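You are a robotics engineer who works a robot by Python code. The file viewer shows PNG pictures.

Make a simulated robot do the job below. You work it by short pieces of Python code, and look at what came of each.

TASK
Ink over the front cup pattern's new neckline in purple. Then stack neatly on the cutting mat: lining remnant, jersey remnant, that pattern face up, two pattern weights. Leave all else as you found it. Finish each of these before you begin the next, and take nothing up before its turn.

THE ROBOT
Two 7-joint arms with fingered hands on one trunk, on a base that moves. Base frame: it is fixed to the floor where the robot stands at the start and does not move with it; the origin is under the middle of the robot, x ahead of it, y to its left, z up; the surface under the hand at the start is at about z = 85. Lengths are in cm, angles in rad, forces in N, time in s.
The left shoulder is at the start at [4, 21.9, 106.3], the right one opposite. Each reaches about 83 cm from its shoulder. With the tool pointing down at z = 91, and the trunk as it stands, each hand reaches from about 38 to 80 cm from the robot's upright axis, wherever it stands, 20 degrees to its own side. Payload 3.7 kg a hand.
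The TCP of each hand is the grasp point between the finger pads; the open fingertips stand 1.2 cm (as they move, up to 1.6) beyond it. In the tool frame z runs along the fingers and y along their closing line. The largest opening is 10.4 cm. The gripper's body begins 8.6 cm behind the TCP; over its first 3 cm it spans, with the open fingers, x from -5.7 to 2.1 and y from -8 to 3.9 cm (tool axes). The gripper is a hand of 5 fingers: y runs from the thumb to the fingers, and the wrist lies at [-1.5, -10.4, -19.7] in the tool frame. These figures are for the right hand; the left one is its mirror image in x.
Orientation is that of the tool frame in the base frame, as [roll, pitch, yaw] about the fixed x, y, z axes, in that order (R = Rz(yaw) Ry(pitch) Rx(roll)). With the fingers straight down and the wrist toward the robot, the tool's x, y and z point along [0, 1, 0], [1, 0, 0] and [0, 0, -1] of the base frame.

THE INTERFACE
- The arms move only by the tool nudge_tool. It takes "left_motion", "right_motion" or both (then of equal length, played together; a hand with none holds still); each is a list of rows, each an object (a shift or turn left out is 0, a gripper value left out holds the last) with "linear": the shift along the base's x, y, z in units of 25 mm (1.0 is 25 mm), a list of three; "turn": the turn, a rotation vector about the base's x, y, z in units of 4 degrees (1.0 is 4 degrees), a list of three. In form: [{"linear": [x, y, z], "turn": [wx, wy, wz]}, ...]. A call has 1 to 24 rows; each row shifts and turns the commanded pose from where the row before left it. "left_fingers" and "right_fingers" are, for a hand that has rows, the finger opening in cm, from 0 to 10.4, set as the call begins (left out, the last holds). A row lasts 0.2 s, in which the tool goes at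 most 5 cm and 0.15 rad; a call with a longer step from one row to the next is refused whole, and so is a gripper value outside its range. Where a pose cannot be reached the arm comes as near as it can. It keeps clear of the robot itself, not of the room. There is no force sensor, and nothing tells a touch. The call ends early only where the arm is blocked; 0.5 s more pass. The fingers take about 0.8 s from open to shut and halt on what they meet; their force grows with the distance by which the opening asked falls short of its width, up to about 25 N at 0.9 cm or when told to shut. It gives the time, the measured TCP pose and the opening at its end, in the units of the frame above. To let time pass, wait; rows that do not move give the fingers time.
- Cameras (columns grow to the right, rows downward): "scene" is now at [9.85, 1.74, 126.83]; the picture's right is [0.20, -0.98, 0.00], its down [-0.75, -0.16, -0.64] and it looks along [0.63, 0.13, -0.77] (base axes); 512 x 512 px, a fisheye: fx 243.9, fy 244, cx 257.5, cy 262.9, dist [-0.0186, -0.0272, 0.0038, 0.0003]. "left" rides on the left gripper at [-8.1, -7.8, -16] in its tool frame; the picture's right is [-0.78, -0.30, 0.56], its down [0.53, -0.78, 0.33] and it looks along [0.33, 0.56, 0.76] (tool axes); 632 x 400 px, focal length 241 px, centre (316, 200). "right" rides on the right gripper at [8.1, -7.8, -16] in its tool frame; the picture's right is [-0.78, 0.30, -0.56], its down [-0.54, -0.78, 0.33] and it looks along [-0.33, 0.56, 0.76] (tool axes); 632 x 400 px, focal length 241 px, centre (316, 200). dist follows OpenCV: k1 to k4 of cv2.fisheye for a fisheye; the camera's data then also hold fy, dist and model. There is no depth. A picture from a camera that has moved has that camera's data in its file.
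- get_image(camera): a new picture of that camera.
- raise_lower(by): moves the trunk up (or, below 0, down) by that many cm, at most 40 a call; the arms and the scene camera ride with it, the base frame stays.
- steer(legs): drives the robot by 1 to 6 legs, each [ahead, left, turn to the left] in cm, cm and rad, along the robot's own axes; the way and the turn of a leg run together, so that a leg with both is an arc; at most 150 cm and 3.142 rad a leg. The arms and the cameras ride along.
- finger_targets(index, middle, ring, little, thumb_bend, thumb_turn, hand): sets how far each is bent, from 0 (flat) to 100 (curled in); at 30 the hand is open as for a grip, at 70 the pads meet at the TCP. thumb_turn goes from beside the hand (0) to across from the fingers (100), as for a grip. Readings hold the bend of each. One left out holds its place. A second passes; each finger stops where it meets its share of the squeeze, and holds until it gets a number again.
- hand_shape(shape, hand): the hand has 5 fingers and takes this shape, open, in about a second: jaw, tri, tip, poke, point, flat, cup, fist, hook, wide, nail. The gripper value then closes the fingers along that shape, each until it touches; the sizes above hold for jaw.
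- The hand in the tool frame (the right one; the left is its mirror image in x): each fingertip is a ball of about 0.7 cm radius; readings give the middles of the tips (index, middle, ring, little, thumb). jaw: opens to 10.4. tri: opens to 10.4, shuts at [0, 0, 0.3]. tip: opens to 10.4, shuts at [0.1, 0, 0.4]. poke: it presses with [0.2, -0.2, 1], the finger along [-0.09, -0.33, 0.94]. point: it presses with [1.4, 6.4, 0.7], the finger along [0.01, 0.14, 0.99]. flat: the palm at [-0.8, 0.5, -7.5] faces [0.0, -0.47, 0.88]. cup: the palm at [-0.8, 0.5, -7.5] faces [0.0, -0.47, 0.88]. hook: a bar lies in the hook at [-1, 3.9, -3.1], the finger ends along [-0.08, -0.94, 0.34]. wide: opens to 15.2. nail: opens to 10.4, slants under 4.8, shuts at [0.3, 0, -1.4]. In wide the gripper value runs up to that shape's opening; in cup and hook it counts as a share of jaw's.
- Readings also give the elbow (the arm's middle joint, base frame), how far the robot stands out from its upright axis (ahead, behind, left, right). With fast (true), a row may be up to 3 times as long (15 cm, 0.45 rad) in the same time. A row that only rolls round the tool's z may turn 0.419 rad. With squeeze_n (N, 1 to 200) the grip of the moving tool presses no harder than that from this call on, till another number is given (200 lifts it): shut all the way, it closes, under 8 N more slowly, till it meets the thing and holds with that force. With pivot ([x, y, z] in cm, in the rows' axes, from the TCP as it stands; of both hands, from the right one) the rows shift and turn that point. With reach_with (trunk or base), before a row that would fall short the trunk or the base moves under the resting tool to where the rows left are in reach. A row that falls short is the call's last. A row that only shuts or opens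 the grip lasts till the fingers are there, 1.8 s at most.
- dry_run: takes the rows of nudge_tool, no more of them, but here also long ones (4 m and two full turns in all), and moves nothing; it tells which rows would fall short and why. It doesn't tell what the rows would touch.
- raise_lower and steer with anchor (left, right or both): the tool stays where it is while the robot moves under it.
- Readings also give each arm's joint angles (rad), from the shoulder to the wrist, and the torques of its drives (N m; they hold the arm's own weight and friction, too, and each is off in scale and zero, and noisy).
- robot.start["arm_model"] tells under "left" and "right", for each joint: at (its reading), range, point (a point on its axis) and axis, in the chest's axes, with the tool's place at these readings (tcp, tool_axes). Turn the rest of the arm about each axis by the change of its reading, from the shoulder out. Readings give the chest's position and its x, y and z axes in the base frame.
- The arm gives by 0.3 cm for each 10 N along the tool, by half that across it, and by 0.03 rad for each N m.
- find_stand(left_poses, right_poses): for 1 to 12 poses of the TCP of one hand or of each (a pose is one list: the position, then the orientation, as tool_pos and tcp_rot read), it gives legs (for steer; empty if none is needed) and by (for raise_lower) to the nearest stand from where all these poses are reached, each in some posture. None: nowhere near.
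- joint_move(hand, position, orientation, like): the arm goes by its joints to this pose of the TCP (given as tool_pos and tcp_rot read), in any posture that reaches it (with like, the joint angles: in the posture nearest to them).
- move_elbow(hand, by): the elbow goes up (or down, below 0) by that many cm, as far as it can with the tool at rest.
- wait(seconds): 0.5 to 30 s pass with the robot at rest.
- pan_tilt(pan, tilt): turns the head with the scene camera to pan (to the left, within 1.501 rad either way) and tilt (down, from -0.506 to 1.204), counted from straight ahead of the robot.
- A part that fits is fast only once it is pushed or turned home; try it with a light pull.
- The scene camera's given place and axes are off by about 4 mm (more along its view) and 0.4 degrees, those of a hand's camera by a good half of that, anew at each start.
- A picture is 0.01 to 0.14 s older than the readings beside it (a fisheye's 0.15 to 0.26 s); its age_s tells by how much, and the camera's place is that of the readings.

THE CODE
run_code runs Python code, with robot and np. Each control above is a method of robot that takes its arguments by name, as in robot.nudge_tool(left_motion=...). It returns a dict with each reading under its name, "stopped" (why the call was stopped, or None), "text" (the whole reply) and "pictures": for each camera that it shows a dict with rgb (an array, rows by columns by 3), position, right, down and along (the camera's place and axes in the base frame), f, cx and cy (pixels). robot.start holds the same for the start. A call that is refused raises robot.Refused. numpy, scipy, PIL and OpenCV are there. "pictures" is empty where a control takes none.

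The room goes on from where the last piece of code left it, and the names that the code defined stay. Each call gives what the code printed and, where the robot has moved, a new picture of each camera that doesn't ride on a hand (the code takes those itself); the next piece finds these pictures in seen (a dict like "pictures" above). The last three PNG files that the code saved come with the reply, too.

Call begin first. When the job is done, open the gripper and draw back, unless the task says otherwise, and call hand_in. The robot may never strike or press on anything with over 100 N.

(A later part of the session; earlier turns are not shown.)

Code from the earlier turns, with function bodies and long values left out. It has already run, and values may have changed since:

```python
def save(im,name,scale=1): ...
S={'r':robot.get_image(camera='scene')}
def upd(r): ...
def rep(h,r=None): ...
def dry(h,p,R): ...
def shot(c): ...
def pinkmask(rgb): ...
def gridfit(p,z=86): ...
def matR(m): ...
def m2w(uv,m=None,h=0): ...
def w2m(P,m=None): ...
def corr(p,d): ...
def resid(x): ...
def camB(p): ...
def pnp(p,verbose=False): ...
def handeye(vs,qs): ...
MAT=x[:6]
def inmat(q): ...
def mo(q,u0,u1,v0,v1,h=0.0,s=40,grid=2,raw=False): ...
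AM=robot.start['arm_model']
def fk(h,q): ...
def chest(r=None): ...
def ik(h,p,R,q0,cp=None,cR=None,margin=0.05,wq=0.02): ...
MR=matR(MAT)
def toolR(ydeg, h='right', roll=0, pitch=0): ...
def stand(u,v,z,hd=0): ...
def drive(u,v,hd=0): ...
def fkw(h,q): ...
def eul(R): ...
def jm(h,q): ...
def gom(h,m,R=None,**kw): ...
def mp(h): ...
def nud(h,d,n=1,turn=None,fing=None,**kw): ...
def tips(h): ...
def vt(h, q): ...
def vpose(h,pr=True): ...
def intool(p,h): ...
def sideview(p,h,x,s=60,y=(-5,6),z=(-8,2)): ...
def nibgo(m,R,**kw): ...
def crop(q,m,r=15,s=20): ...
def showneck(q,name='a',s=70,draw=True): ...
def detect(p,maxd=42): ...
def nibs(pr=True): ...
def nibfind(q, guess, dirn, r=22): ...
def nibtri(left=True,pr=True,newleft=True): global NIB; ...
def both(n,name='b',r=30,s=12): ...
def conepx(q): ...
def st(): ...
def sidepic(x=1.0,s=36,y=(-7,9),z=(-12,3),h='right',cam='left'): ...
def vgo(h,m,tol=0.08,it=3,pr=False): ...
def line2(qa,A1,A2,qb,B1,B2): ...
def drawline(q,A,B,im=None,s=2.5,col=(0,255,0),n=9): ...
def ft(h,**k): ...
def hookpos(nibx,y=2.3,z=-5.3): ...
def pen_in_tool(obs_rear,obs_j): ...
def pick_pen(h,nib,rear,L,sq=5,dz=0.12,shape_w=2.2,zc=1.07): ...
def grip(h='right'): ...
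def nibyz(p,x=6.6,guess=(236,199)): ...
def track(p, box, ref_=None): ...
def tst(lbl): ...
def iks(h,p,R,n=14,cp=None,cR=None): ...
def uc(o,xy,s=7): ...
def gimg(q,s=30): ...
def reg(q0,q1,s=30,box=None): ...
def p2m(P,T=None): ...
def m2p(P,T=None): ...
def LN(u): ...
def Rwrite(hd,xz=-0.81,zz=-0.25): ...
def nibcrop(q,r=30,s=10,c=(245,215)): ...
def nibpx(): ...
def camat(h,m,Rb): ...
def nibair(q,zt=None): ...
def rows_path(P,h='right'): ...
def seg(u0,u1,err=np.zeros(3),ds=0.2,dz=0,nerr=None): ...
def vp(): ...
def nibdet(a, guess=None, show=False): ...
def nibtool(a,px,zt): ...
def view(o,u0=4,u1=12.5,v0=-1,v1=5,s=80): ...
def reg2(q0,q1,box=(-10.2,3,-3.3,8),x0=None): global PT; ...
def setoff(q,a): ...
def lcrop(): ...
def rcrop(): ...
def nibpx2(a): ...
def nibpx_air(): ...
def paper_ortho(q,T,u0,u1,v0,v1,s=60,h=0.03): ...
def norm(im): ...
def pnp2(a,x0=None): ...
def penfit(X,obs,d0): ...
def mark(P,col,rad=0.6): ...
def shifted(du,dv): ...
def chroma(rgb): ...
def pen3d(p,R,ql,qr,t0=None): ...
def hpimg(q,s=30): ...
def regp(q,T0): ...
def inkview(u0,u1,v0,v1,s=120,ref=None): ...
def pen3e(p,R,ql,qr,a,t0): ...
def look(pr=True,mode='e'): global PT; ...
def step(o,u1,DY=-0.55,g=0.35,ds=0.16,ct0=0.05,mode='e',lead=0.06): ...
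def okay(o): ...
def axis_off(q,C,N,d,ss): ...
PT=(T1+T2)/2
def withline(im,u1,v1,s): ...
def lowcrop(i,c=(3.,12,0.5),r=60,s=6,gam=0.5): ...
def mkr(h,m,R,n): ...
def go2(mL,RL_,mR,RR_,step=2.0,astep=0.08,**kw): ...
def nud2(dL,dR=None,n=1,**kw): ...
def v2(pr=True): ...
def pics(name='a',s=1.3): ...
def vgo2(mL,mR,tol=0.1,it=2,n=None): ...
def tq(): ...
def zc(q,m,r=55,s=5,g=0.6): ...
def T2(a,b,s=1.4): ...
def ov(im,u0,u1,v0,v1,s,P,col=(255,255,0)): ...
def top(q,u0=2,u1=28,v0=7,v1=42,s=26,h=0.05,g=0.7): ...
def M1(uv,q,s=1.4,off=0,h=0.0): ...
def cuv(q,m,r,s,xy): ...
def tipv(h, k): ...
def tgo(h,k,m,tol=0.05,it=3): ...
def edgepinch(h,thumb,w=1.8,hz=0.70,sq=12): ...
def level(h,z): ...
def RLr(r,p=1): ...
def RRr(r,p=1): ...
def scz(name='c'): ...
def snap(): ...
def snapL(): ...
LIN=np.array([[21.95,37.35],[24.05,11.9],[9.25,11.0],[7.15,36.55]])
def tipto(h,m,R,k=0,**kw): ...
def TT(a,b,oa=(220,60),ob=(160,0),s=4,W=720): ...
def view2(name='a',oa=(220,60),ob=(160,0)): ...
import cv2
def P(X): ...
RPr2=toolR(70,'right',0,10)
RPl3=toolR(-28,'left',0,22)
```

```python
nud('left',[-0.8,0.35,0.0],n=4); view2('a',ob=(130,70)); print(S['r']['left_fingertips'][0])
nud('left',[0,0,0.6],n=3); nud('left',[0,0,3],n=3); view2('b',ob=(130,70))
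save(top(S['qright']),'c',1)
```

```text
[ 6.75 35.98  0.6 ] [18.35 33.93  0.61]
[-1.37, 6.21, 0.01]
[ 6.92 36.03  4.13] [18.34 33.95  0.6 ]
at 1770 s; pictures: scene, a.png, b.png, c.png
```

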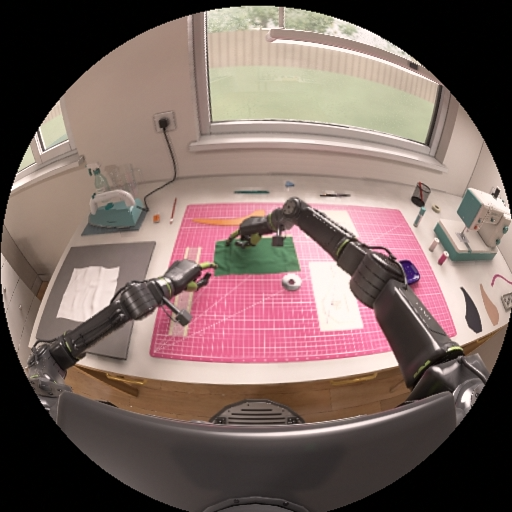

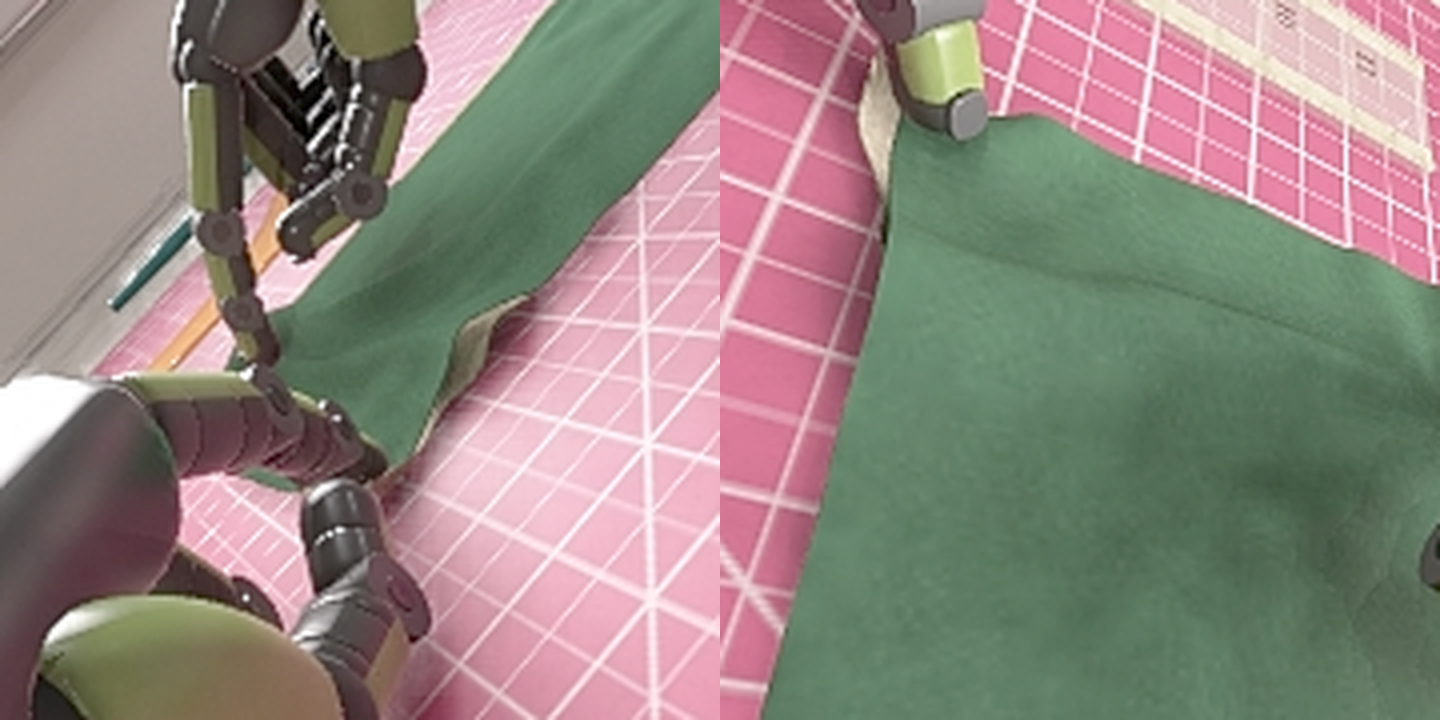

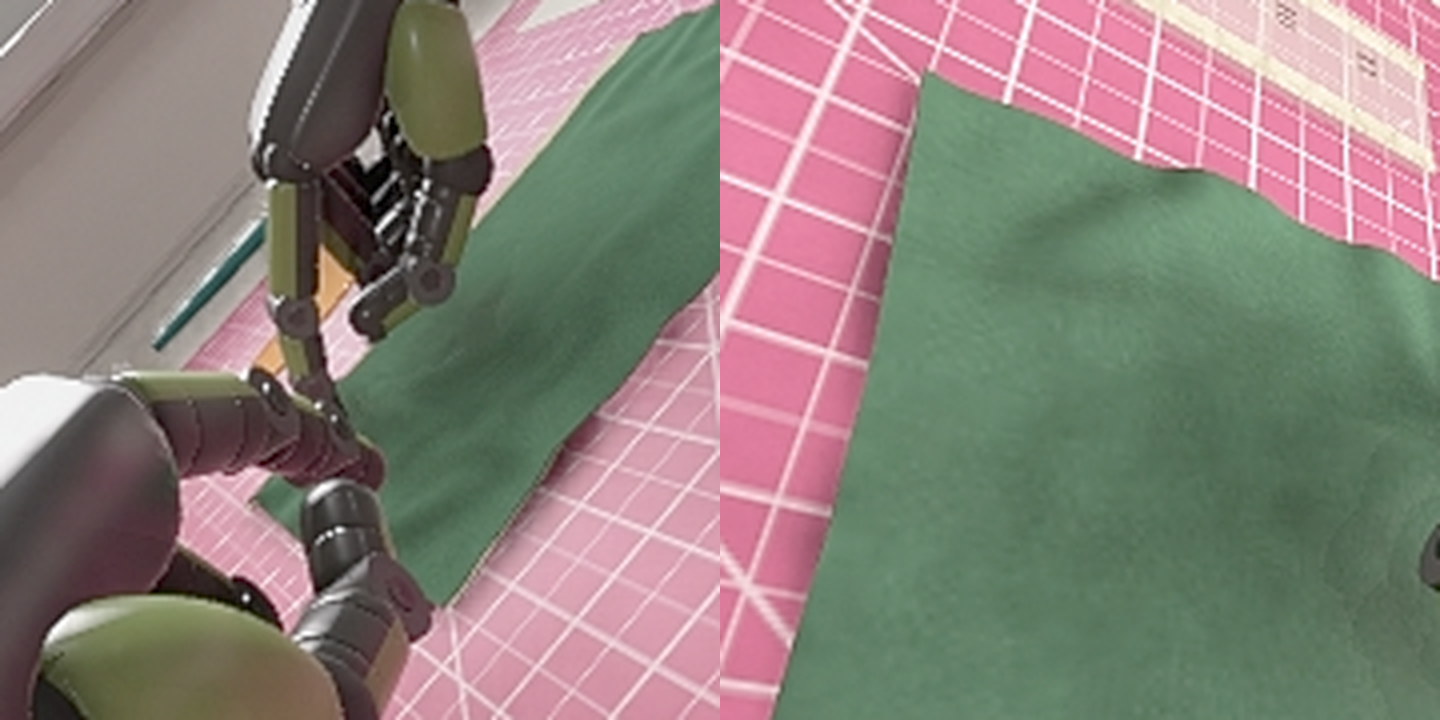

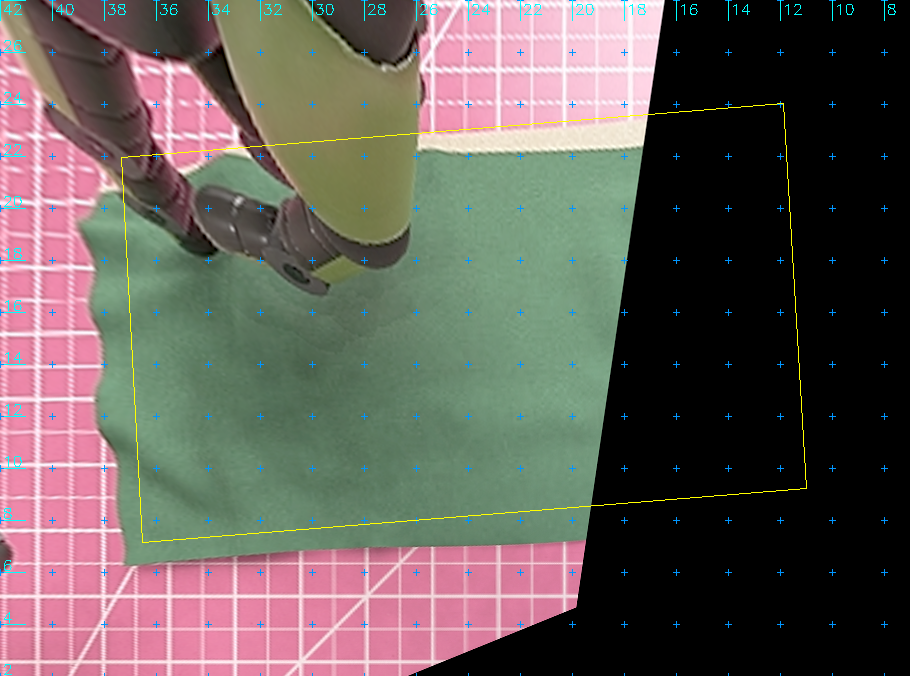

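```python
nud('right',[0,0,0.7],n=4); nud('right',[0,0,4],n=3)
tipto('left',[8,40,12],toolR(-30,'left',0,0))
tipto('right',[20,17,12],toolR(30,'right',0,0))
vpose('left',False); vpose('right',False); pics('b',1.4)
save(np.hstack([top(S['qright']),top(S['qleft'])]),'a',1)
```

```text
at 1776 s; pictures: scene, b.png, a.png
```

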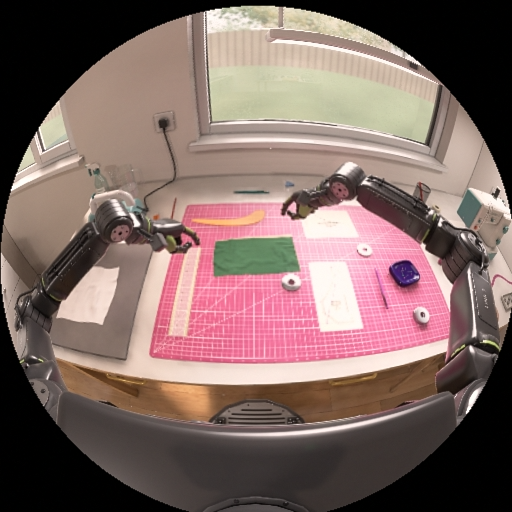

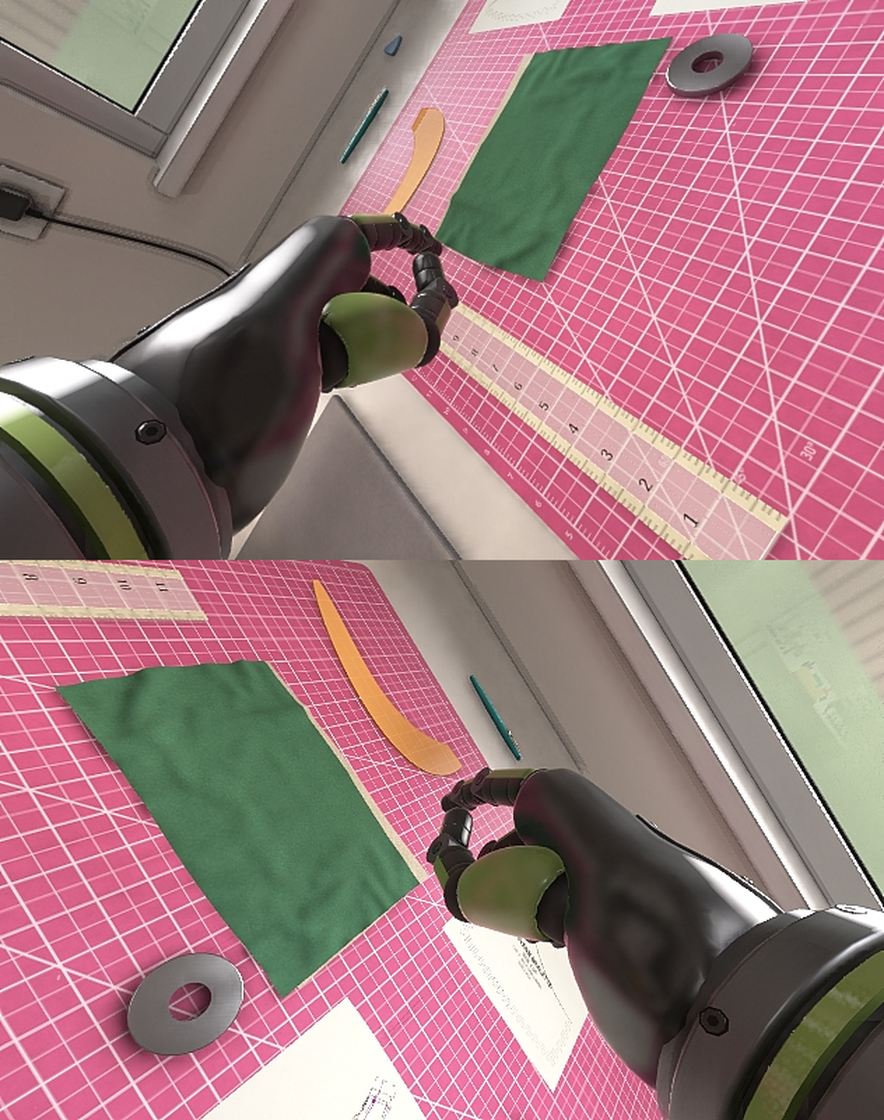

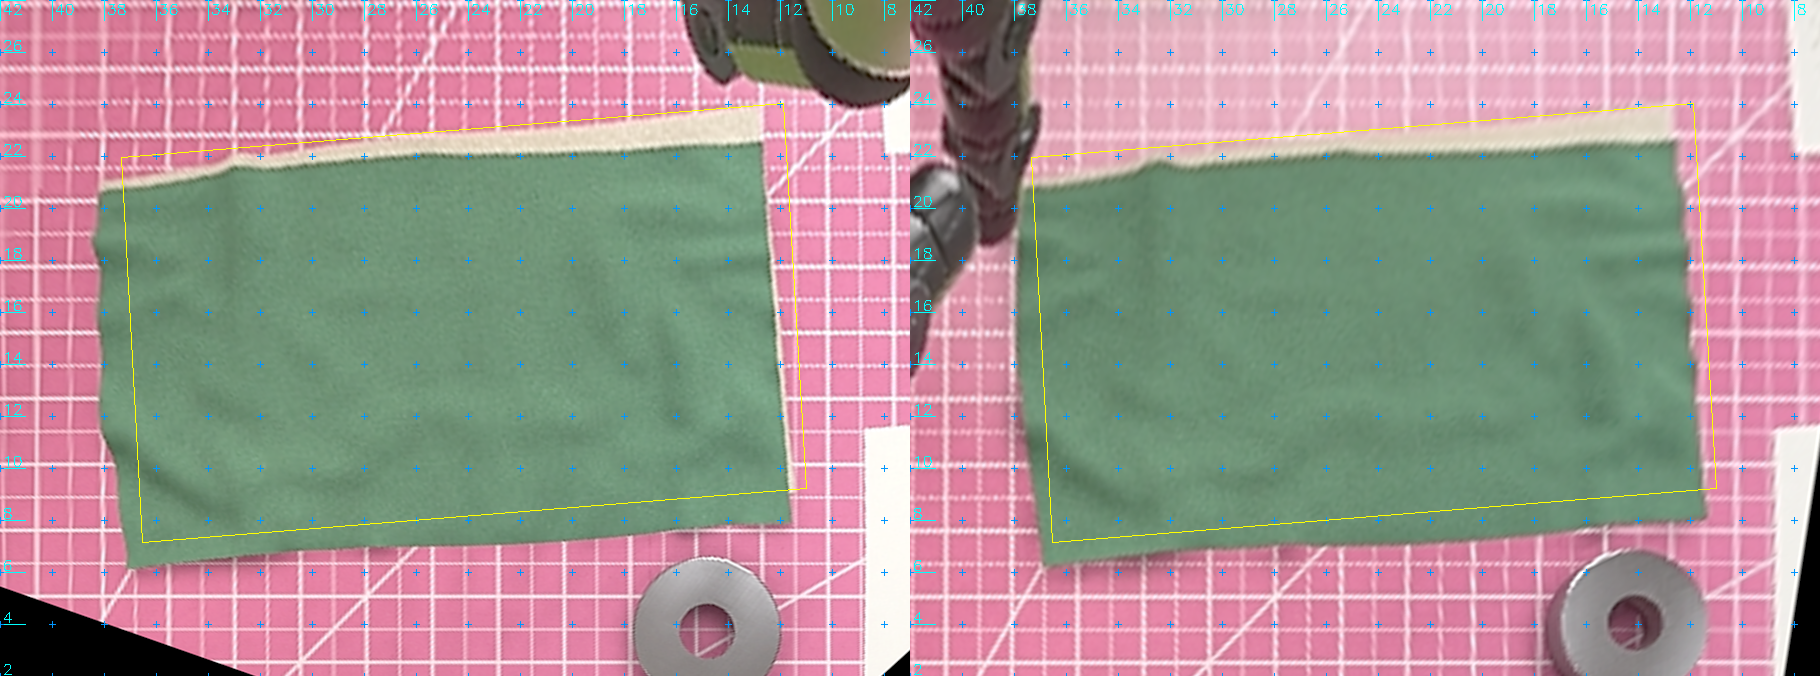

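```python
print(PT, MAT)
JER=np.array([(20.65,38.15),(22.55,12.7),(7.9,11.6),(6.15,37.05)]); LIN0=LIN; print(LIN)
```

```text
[-0.45654846  0.46155836 -0.00894428] [ 5.57252862e+01  1.54736313e+01  8.54350028e+01 -2.06367549e-01
  5.79100561e-05 -2.16359837e-04]
[[21.95 37.35]
 [24.05 11.9 ]
 [ 9.25 11.  ]
 [ 7.15 36.55]]
at 1776 s; pictures: none, as the robot has not moved
```

```python
tipto('right',[10,4,14],toolR(35,'right',0,10))
tipto('left',[10,38,14],toolR(-40,'left',0,10))
drive(-55,10,0)
vpose('left'); vpose('right'); pics('b',1.4)
```

```text
stop None at [-54.9  10.4   0. ] -0.1508283217670257 [4.28, 36.61, 120.58]
vis [-3.602 28.125 12.891] n 372 read [-3.64 28.2  12.84] rot [ 0.04  0.08 -0.03]
vis [ -3.93  -15.725  12.726] n 311 read [ -3.83 -15.74  12.73] rot [-0.01  0.02  0.  ]
at 1782 s; pictures: scene, b.png
```

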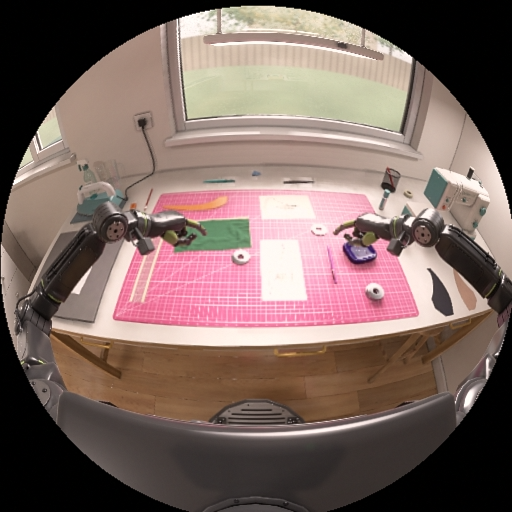

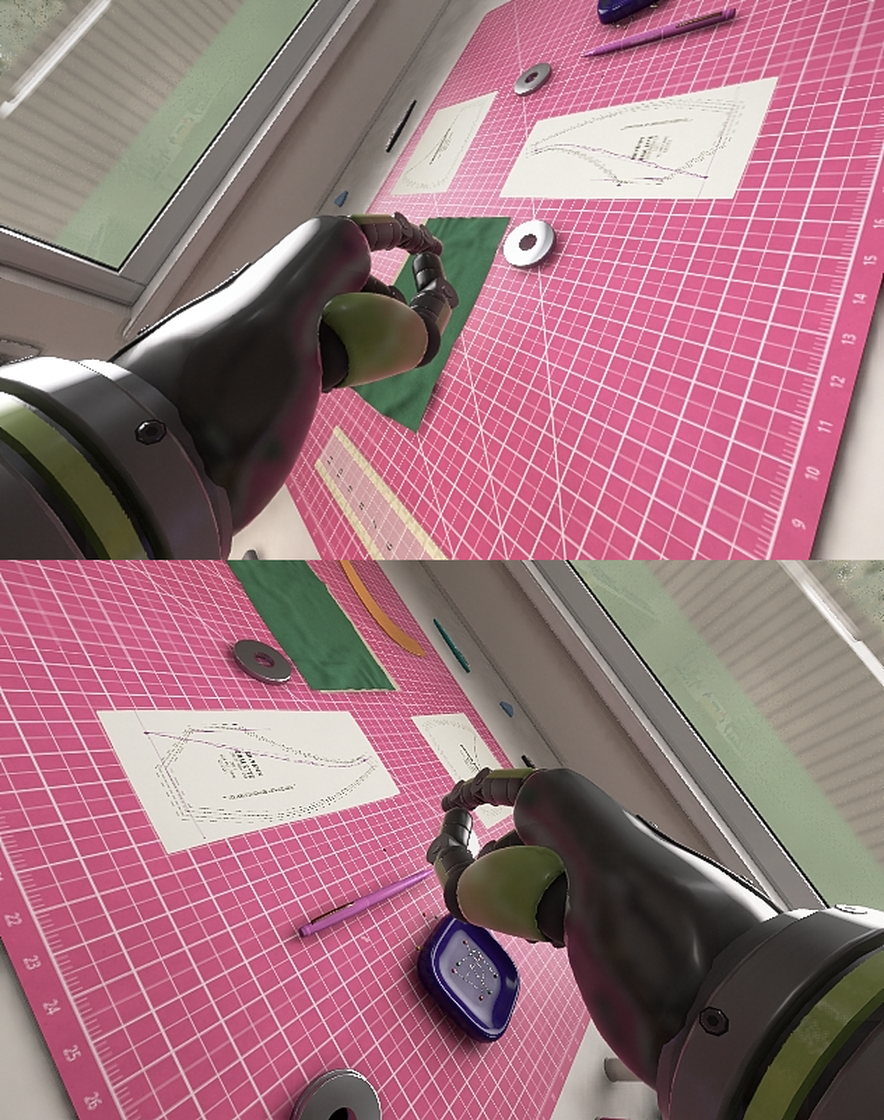

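```python
def paper(q,u0=-32,u1=16,v0=-14,v1=26,h=0.03,s=20,near=None):
    im=np.array(mo(q,u0,u1,v0,v1,h,s=s,raw=True)).astype(float)
    m=((im[...,1]>0.86*im[...,0])&(im[...,1]>165)&(im[...,2]>0.8*im[...,1])).astype(np.uint8)
    m=cv2.morphologyEx(m,cv2.MORPH_OPEN,np.ones((9,9))); 
    n,l,st,c=cv2.connectedComponentsWithStats(m)
    k=1+np.argmax(st[1:,4]); pts=np.argwhere(l==k); P=np.stack([u1-pts[:,0]/s,v1-pts[:,1]/s],1).astype(np.float32)
    r=cv2.minAreaRect(P); print('rect',np.round(r[0],2),np.round(r[1],2),round(r[2],1)); return cv2.boxPoints(r)
for h in ('left','right'):
    print(paper(S['q'+h],u0=-18).round(2).tolist())
save(np.hstack([np.array(mo(S['q'+h],-30,16,-18,22,0.0,s=20)) for h in ('left','right')]),'a',1)
```

```text
rect [0.22 2.57] [23.14 12.37] 0.2
[[-11.369999885559082, 8.720000267028809], [-11.329999923706055, -3.6500000953674316], [11.8100004196167, -3.5799999237060547], [11.770000457763672, 8.789999961853027]]
rect [0.23 2.58] [12.35 23.05] 90.0
[[-11.300000190734863, -3.5999999046325684], [11.75, -3.5999999046325684], [11.75, 8.75], [-11.300000190734863, 8.75]]
at 1782 s; pictures: a.png
```

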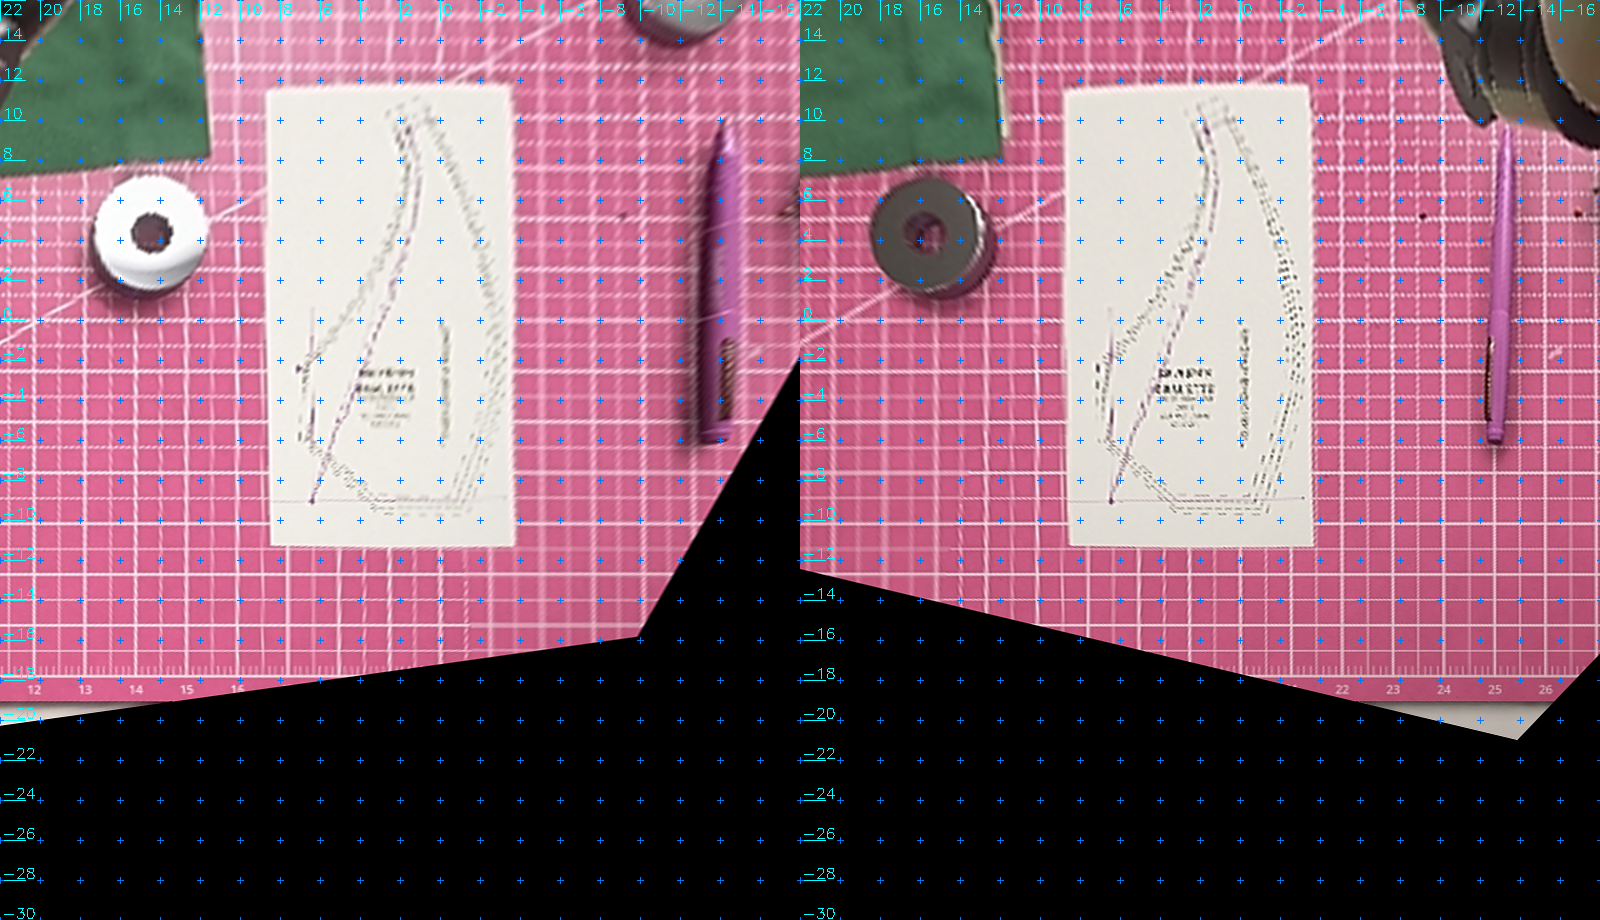

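```python
RAr=toolR(55,'right',0,20); RBl=toolR(-62,'left',0,20)
def tcpfor(h,m,R,k=0): return np.array(m,float)-(MR.T@R)@np.array(S['r'][h+'_fingertips'][k])
for h,R,ms in (('right',RAr,[(-6.6,-1.3),(-17.8,-1),(-9,-2.8)]),('left',RBl,[(7,-1.3),(-4,-1),(-9,10.8)])):
    for m in ms:
        q,e,pts=ik(h,m2w(tcpfor(h,[*m,0.6],R)),R,np.array(S['r'][h+'_joint angles']),None,None,wq=0.003); print(h,m,np.round(q,2),round(e,2),np.round(w2m(pts[3]),1))
print(AM['right']['range'])
```

```text
right (-6.6, -1.3) [ 0.91  1.07 -1.45  1.79  1.8  -0.26 -0.74] 0.0 [-37.7 -38.9  24.9]
right (-17.8, -1) [ 0.62  1.28 -1.36  2.14  0.89 -0.15  0.05] 0.0 [-44.5 -41.8  26.5]
right (-9, -2.8) [ 0.83  1.15 -1.4   1.85  1.84 -0.25 -0.81] 0.0 [-40.  -40.1  25.4]
left (7, -1.3) [ 0.98  0.23 -1.2   1.    1.6  -0.56 -0.76] 0.0 [-24.2  37.2  18.6]
left (-4, -1) [ 0.74  0.43 -1.11  1.58  1.01 -0.62 -0.21] 0.0 [-30.1  43.3  13.9]
left (-9, 10.8) [ 0.58  0.8  -1.01  1.85  1.23 -0.55 -0.39] 0.0 [-37.   53.4  16.3]
[[-1.15192, 2.96706], [-0.40143, 2.56563], [-2.56563, 2.56563], [0.03491, 2.51327], [-2.86234, 2.86234], [-2.00713, 2.00713], [-3.00197, 3.00197]]
at 1782 s; pictures: none, as the robot has not moved
```

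```python
go2(tcpfor('left',[7,-1.3,8],RBl),RBl,tcpfor('right',[-6.6,-1.3,8],RAr),RAr,step=2.5)
go2(tcpfor('left',[7,-1.3,2.0],RBl),RBl,tcpfor('right',[-6.6,-1.3,2.0],RAr),RAr,step=2)
def tgo2(mL,mR,it=2,tol=0.06):
    for i in range(it):
        v2(False); dL=np.array(mL)-tipv('left',0); dR=np.array(mR)-tipv('right',0); m=max(np.linalg.norm(dL),np.linalg.norm(dR))
        if m<tol: break
        nud2(dL,dR,n=max(2,int(np.ceil(m/0.5))))
    st2()
def st2():
    v2(False)
    for h in ('left','right'): print(h,tipv(h,0).round(2),S['r'][h+'_fingertips'][0],S['r'][h+'_joint torques'][3:],end=' | ')
    print()
tgo2([7,-1.3,0.9],[-6.6,-1.3,0.9])
pics('a',1.4)
```

```text
left [ 7.1  -1.18  0.95] [-1.23, 6.29, 0.05] [6.3, 0.5, 0.84, 0.05] | right [-6.57 -1.32  0.99] [1.45, 6.33, -0.04] [0.4, 0.26, 0.57, -0.07] |
at 1788 s; pictures: scene, a.png
```

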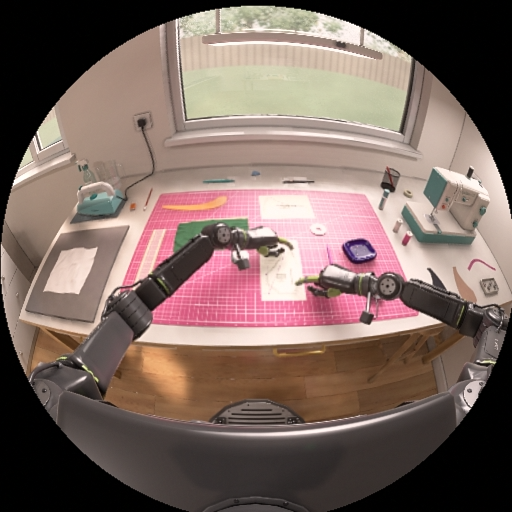

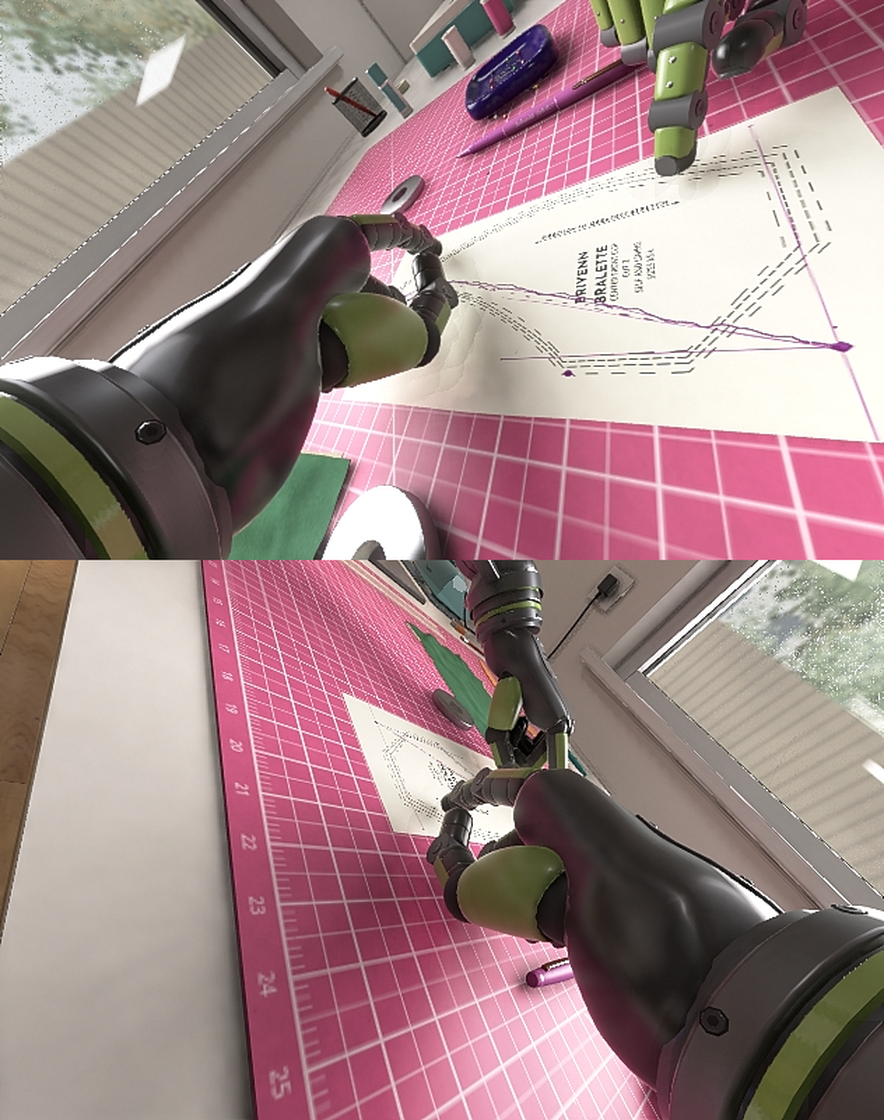

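```python
for p in [(77,565),(45,740),(3,940)]: print(M1(p,S['qright'],off=560,h=-0.3).round(2))
for i in range(4):
    nud2([0,0,-0.14],n=2); st2()
nud2([-2,0.1,0],n=5); st2()
pics('a',1.4)
```

```text
[-23.9    9.71  -0.3 ]
[-23.59  -1.69  -0.3 ]
[-23.49  -8.06  -0.3 ]
left [ 7.21 -1.23  0.85] [-1.23, 6.29, 0.05] [6.61, 0.57, 0.83, 0.01] | right [-6.58 -1.35  0.82] [1.45, 6.33, -0.04] [0.52, 0.29, 0.63, -0.12] | 
left [ 7.22 -1.19  0.71] [-1.23, 6.29, 0.05] [6.46, 0.51, 0.86, 0.01] | right [-6.55 -1.24  0.8 ] [1.45, 6.33, -0.04] [0.53, 0.39, 0.56, -0.16] | 
left [ 7.25 -1.25  0.68] [-1.23, 6.29, 0.05] [6.14, 0.63, 0.8, -0.04] | right [-6.54 -1.2   0.58] [1.45, 6.33, -0.04] [0.41, 0.32, 0.51, -0.08] | 
left [ 7.08 -1.22  0.61] [-1.29, 6.26, -0.09] [6.04, 0.51, 0.75, -0.03] | right [-6.42 -1.16  0.6 ] [1.4, 6.45, -0.1] [-0.3, 0.17, 0.45, -0.2] | 
left [ 5.14 -1.47  0.54] [-1.38, 6.47, -0.01] [5.38, 0.17, 0.49, -0.05] | right [-8.39 -1.45  0.58] [1.29, 6.29, -0.14] [1.06, -0.11, -0.05, -0.14] |
at 1793 s; pictures: scene, a.png
```

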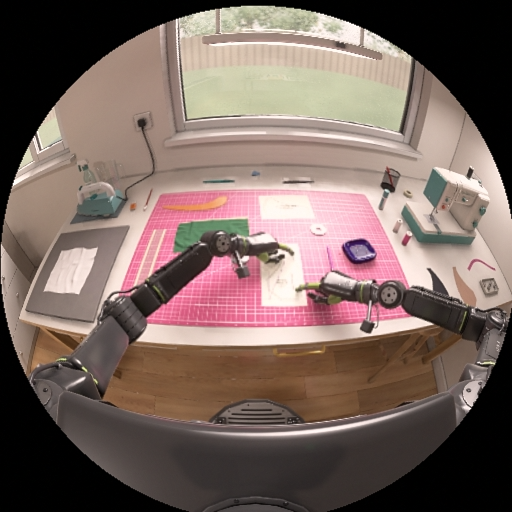

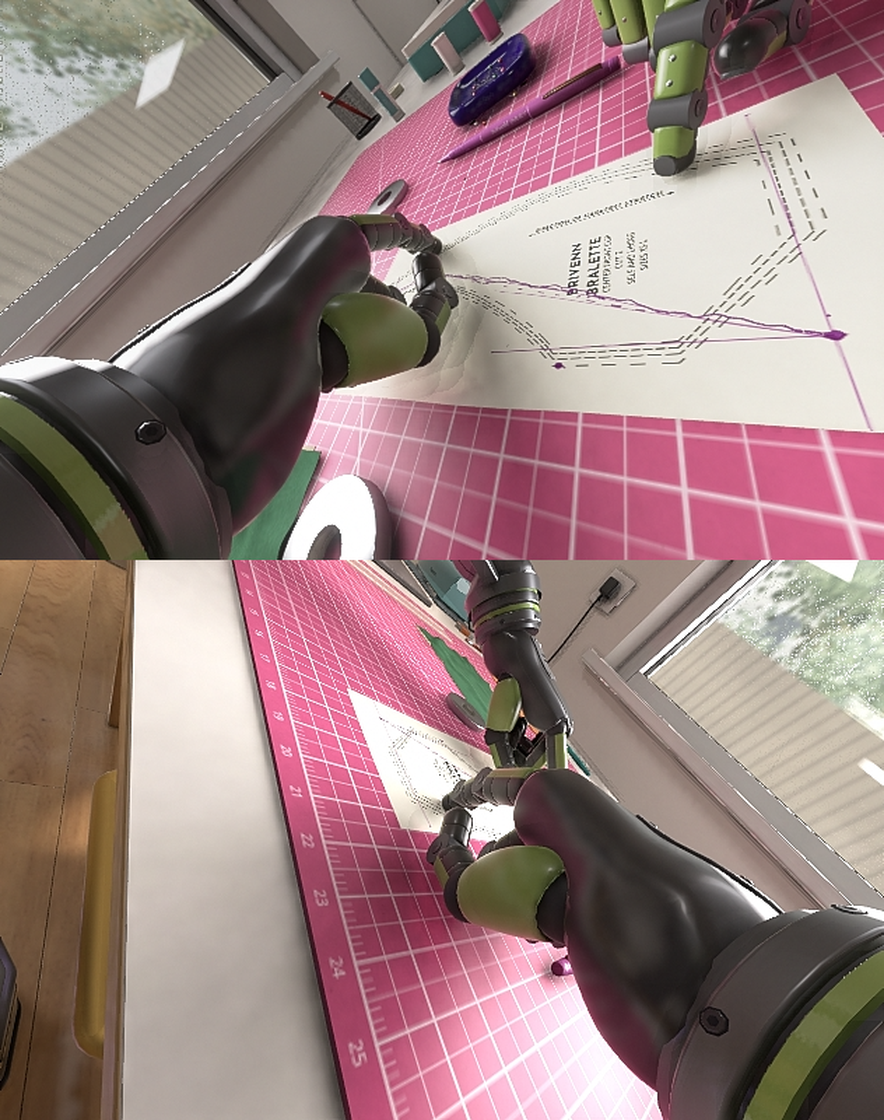

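```python
def ptop(name='a',u0=-32,u1=14,v0=-16,v1=26):
    save(np.hstack([np.array(mo(S['q'+h],u0,u1,v0,v1,0.0,s=18)) for h in ('left','right')]),name,1)
for k in range(2):
    nud2([-4.3,0.5,0],n=8); st2()
ptop()
```

```text
left [ 0.74 -0.63  0.54] [-1.34, 6.16, -0.01] [5.26, 0.11, 0.14, -0.05] | right [-12.74  -0.92   0.49] [1.38, 6.16, 0.0] [0.4, 0.01, 0.13, -0.22] | 
left [-3.49 -0.38  0.56] [-1.41, 6.33, 0.03] [5.49, 0.12, 0.3, -0.07] | right [-16.87  -0.35   0.59] [1.27, 6.3, -0.02] [0.8, -0.05, 0.27, -0.14] |
at 1797 s; pictures: scene, a.png
```

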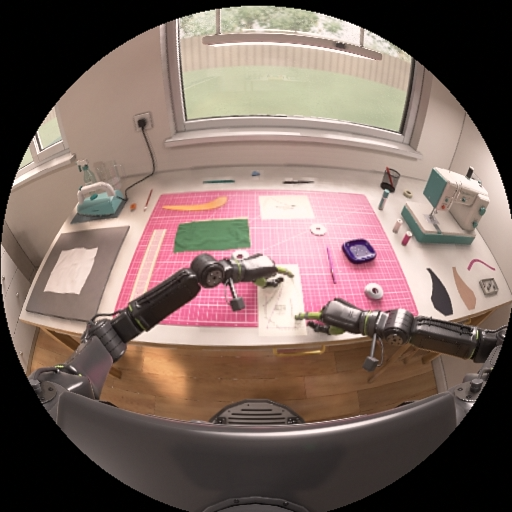

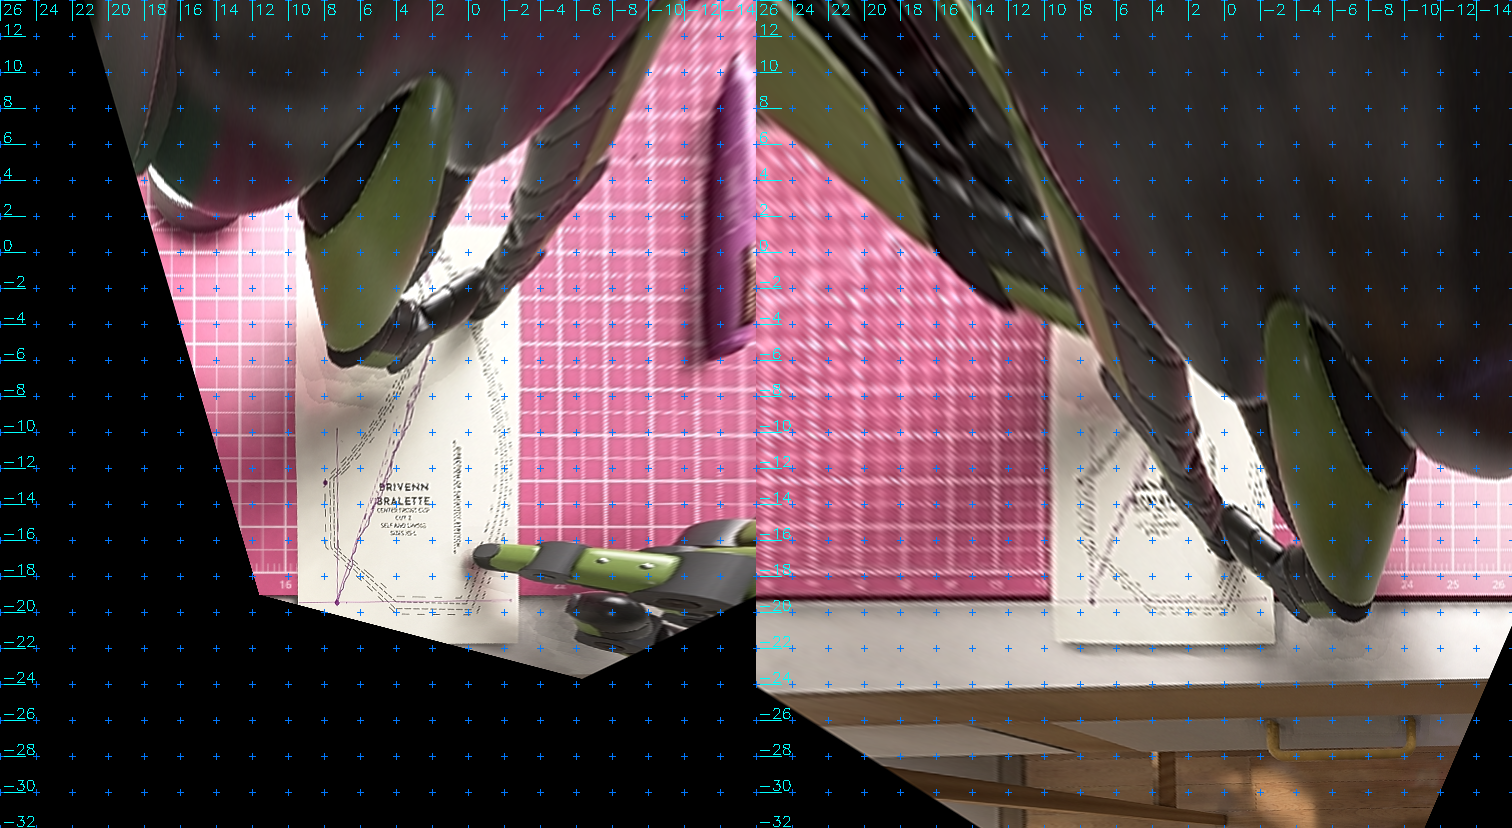

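```python
def turnp(C,deg,shift=(0,0),n=12,dz=(0,0)):
    a={}
    for j,h in enumerate(('left','right')):
        p=tipv(h,0)[:2]-C; pts=[]
        for i in range(n+1):
            t=np.radians(deg)*i/n; pts.append(np.r_[np.array([[np.cos(t),-np.sin(t)],[np.sin(t),np.cos(t)]])@p+np.array(shift)*i/n,dz[j]*i/n])
        a[h+'_motion']=[{'linear':(MR@(pts[i+1]-pts[i])/2.5).tolist()} for i in range(n)]
    r=upd(robot.nudge_tool(**a)); 
    if r['stopped']: print('STOP',r['stopped'])
    st2()
turnp(np.array([-10.2,3.4]),45,shift=(-0.5,0.3))
ptop()
```

```text
left [-3.39  5.95  0.56] [-1.35, 6.19, -0.01] [4.68, 0.01, 0.66, 0.01] | right [-12.88  -3.56   0.46] [1.41, 6.29, 0.05] [-0.32, 0.09, 0.43, -0.16] |
at 1800 s; pictures: scene, a.png
```

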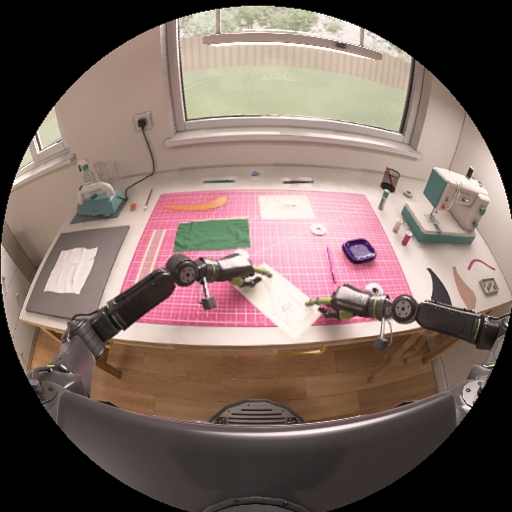

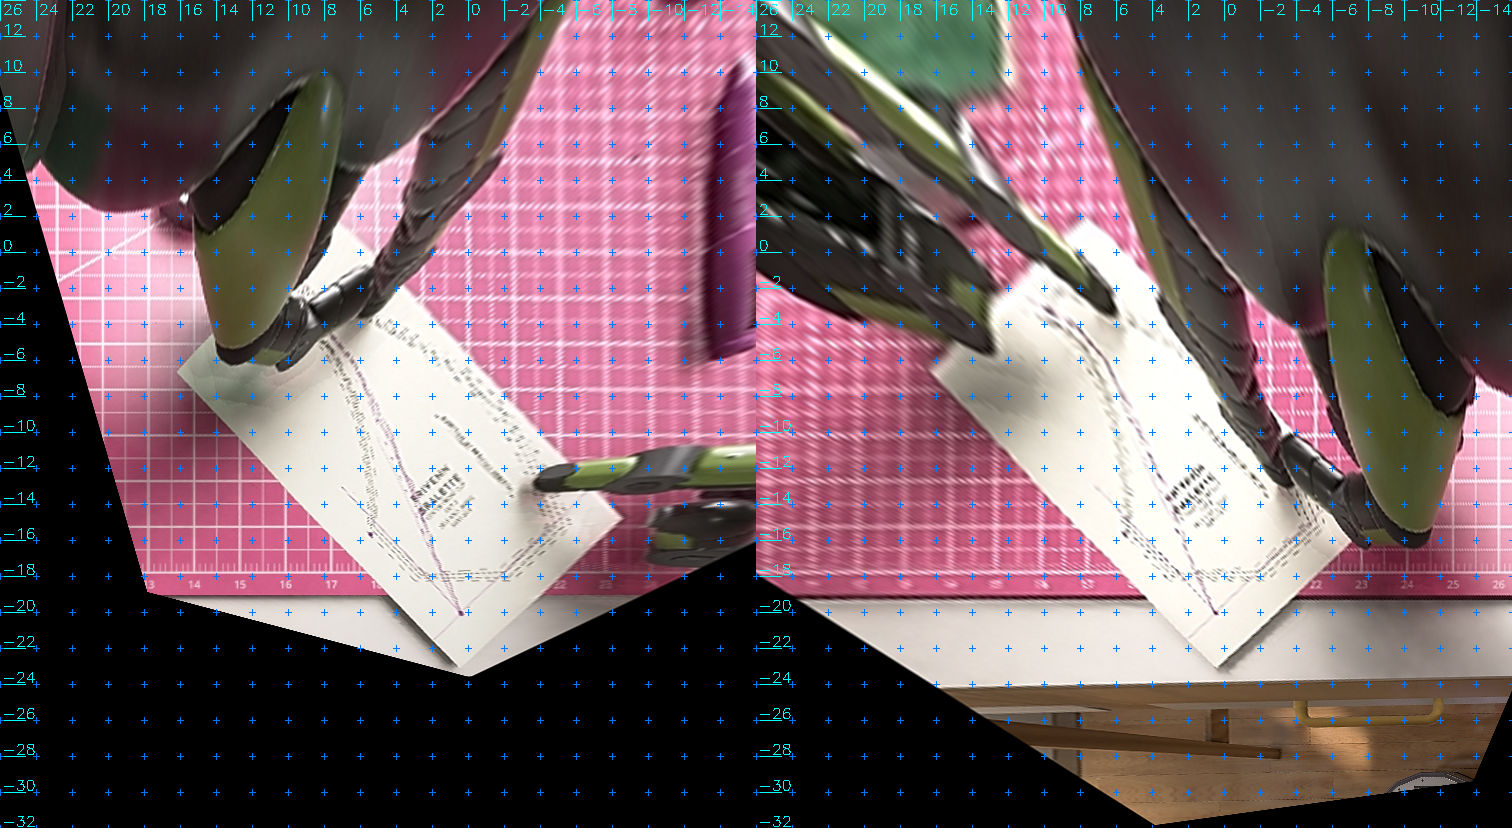

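```python
turnp(np.array([-10.7,3.7]),47.5,shift=(-0.5,3.0))
nud2([0,6,0.0],n=10); st2()
nud2([0,6,0.0],n=10); st2()
ptop(v0=-4,v1=38)
```

```text
left [-8.09 13.69  0.5 ] [-1.43, 6.17, 0.01] [3.85, 0.05, 0.44, -0.04] | right [-7.23  0.25  0.49] [1.41, 6.29, 0.05] [-0.15, 0.13, 0.56, -0.16] | 
left [-7.98 19.73  0.56] [-1.43, 6.17, 0.01] [3.27, 0.23, 0.38, -0.07] | right [-7.4   6.11  0.5 ] [1.34, 6.19, -0.01] [0.13, -0.19, 0.55, -0.17] | 
left [-7.97 25.64  0.56] [-1.46, 6.32, -0.01] [2.92, 0.19, 0.25, -0.04] | right [-7.55 12.05  0.42] [1.37, 6.06, 0.03] [1.05, -0.1, 0.23, -0.14] |
at 1809 s; pictures: scene, a.png
```

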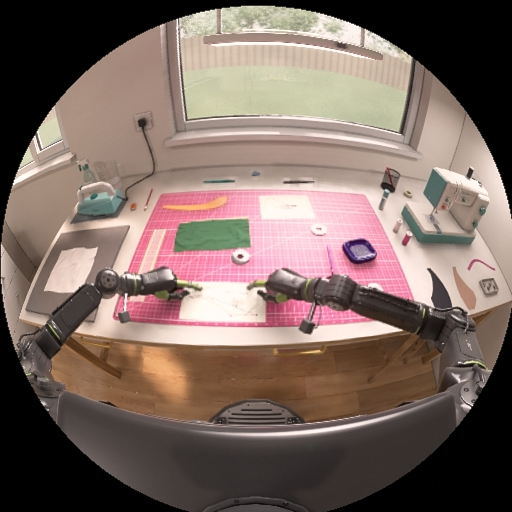

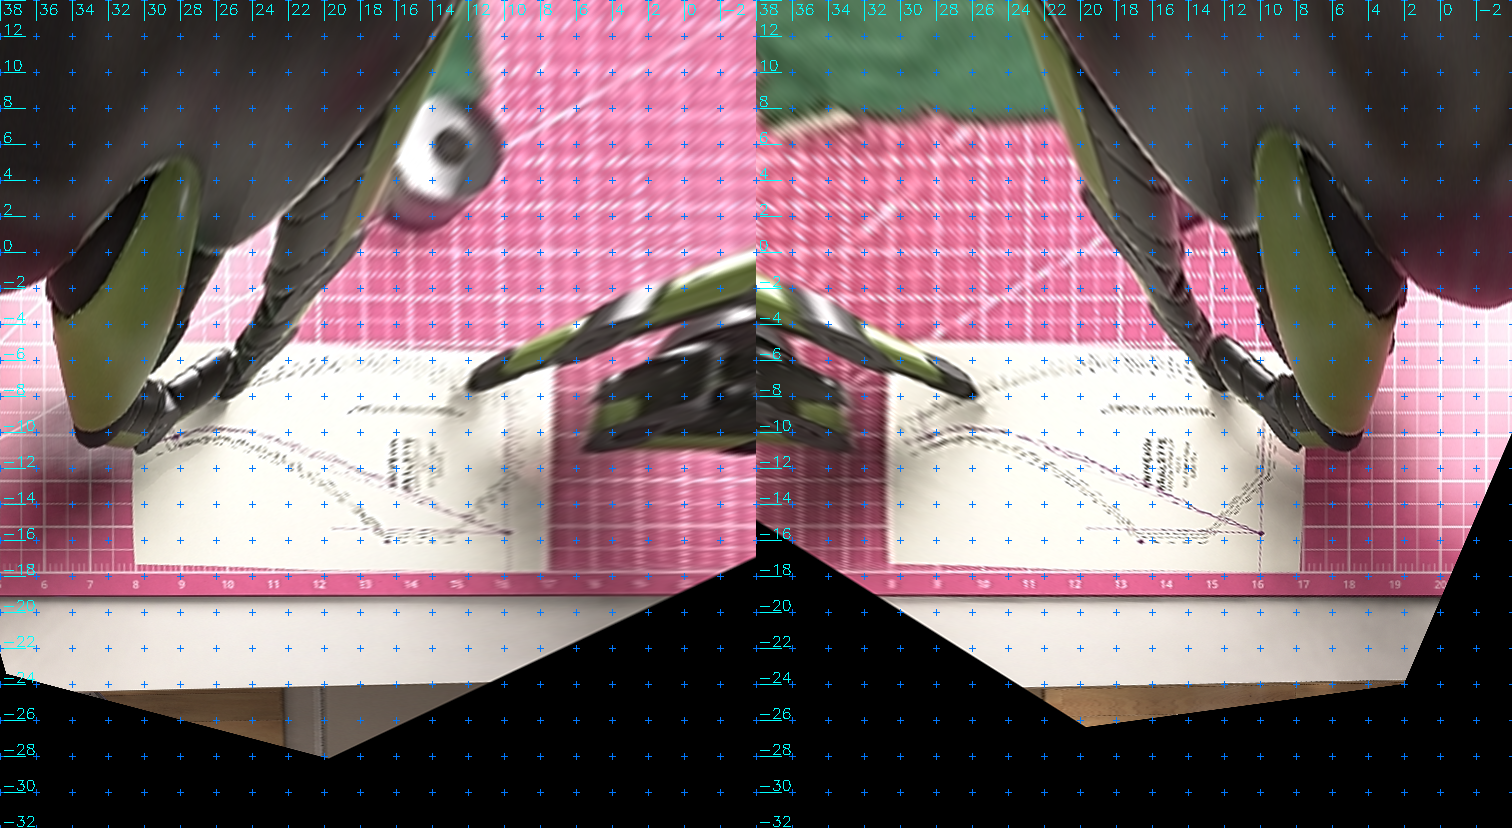

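```python
nud2([0,0,0.6],n=3); nud2([0,0,2],n=2)
r=upd(robot.steer(legs=[[-8,8,0]],anchor='both')); print(r['stopped'],w2m([*r['robot x, y, heading'][:2],MAT[2]]))
st2(); ptop(v0=-4,v1=38)
print(S['r']['left_joint angles'],S['r']['right_joint angles'])
```

```text
None [-6.25028304e+01  1.83076285e+01  1.24629066e-02]
left [-7.71 25.39  3.05] [-1.35, 6.16, -0.03] [5.09, 0.53, 0.88, 0.02] | right [-7.2  11.98  2.9 ] [1.34, 6.21, 0.04] [0.82, 0.16, 0.76, -0.05] | 
[0.7, 0.745, -0.867, 1.506, 1.655, -0.756, -0.846] [1.03, 0.848, -1.428, 1.595, 1.682, -0.368, -0.565]
at 1814 s; pictures: scene, a.png
```

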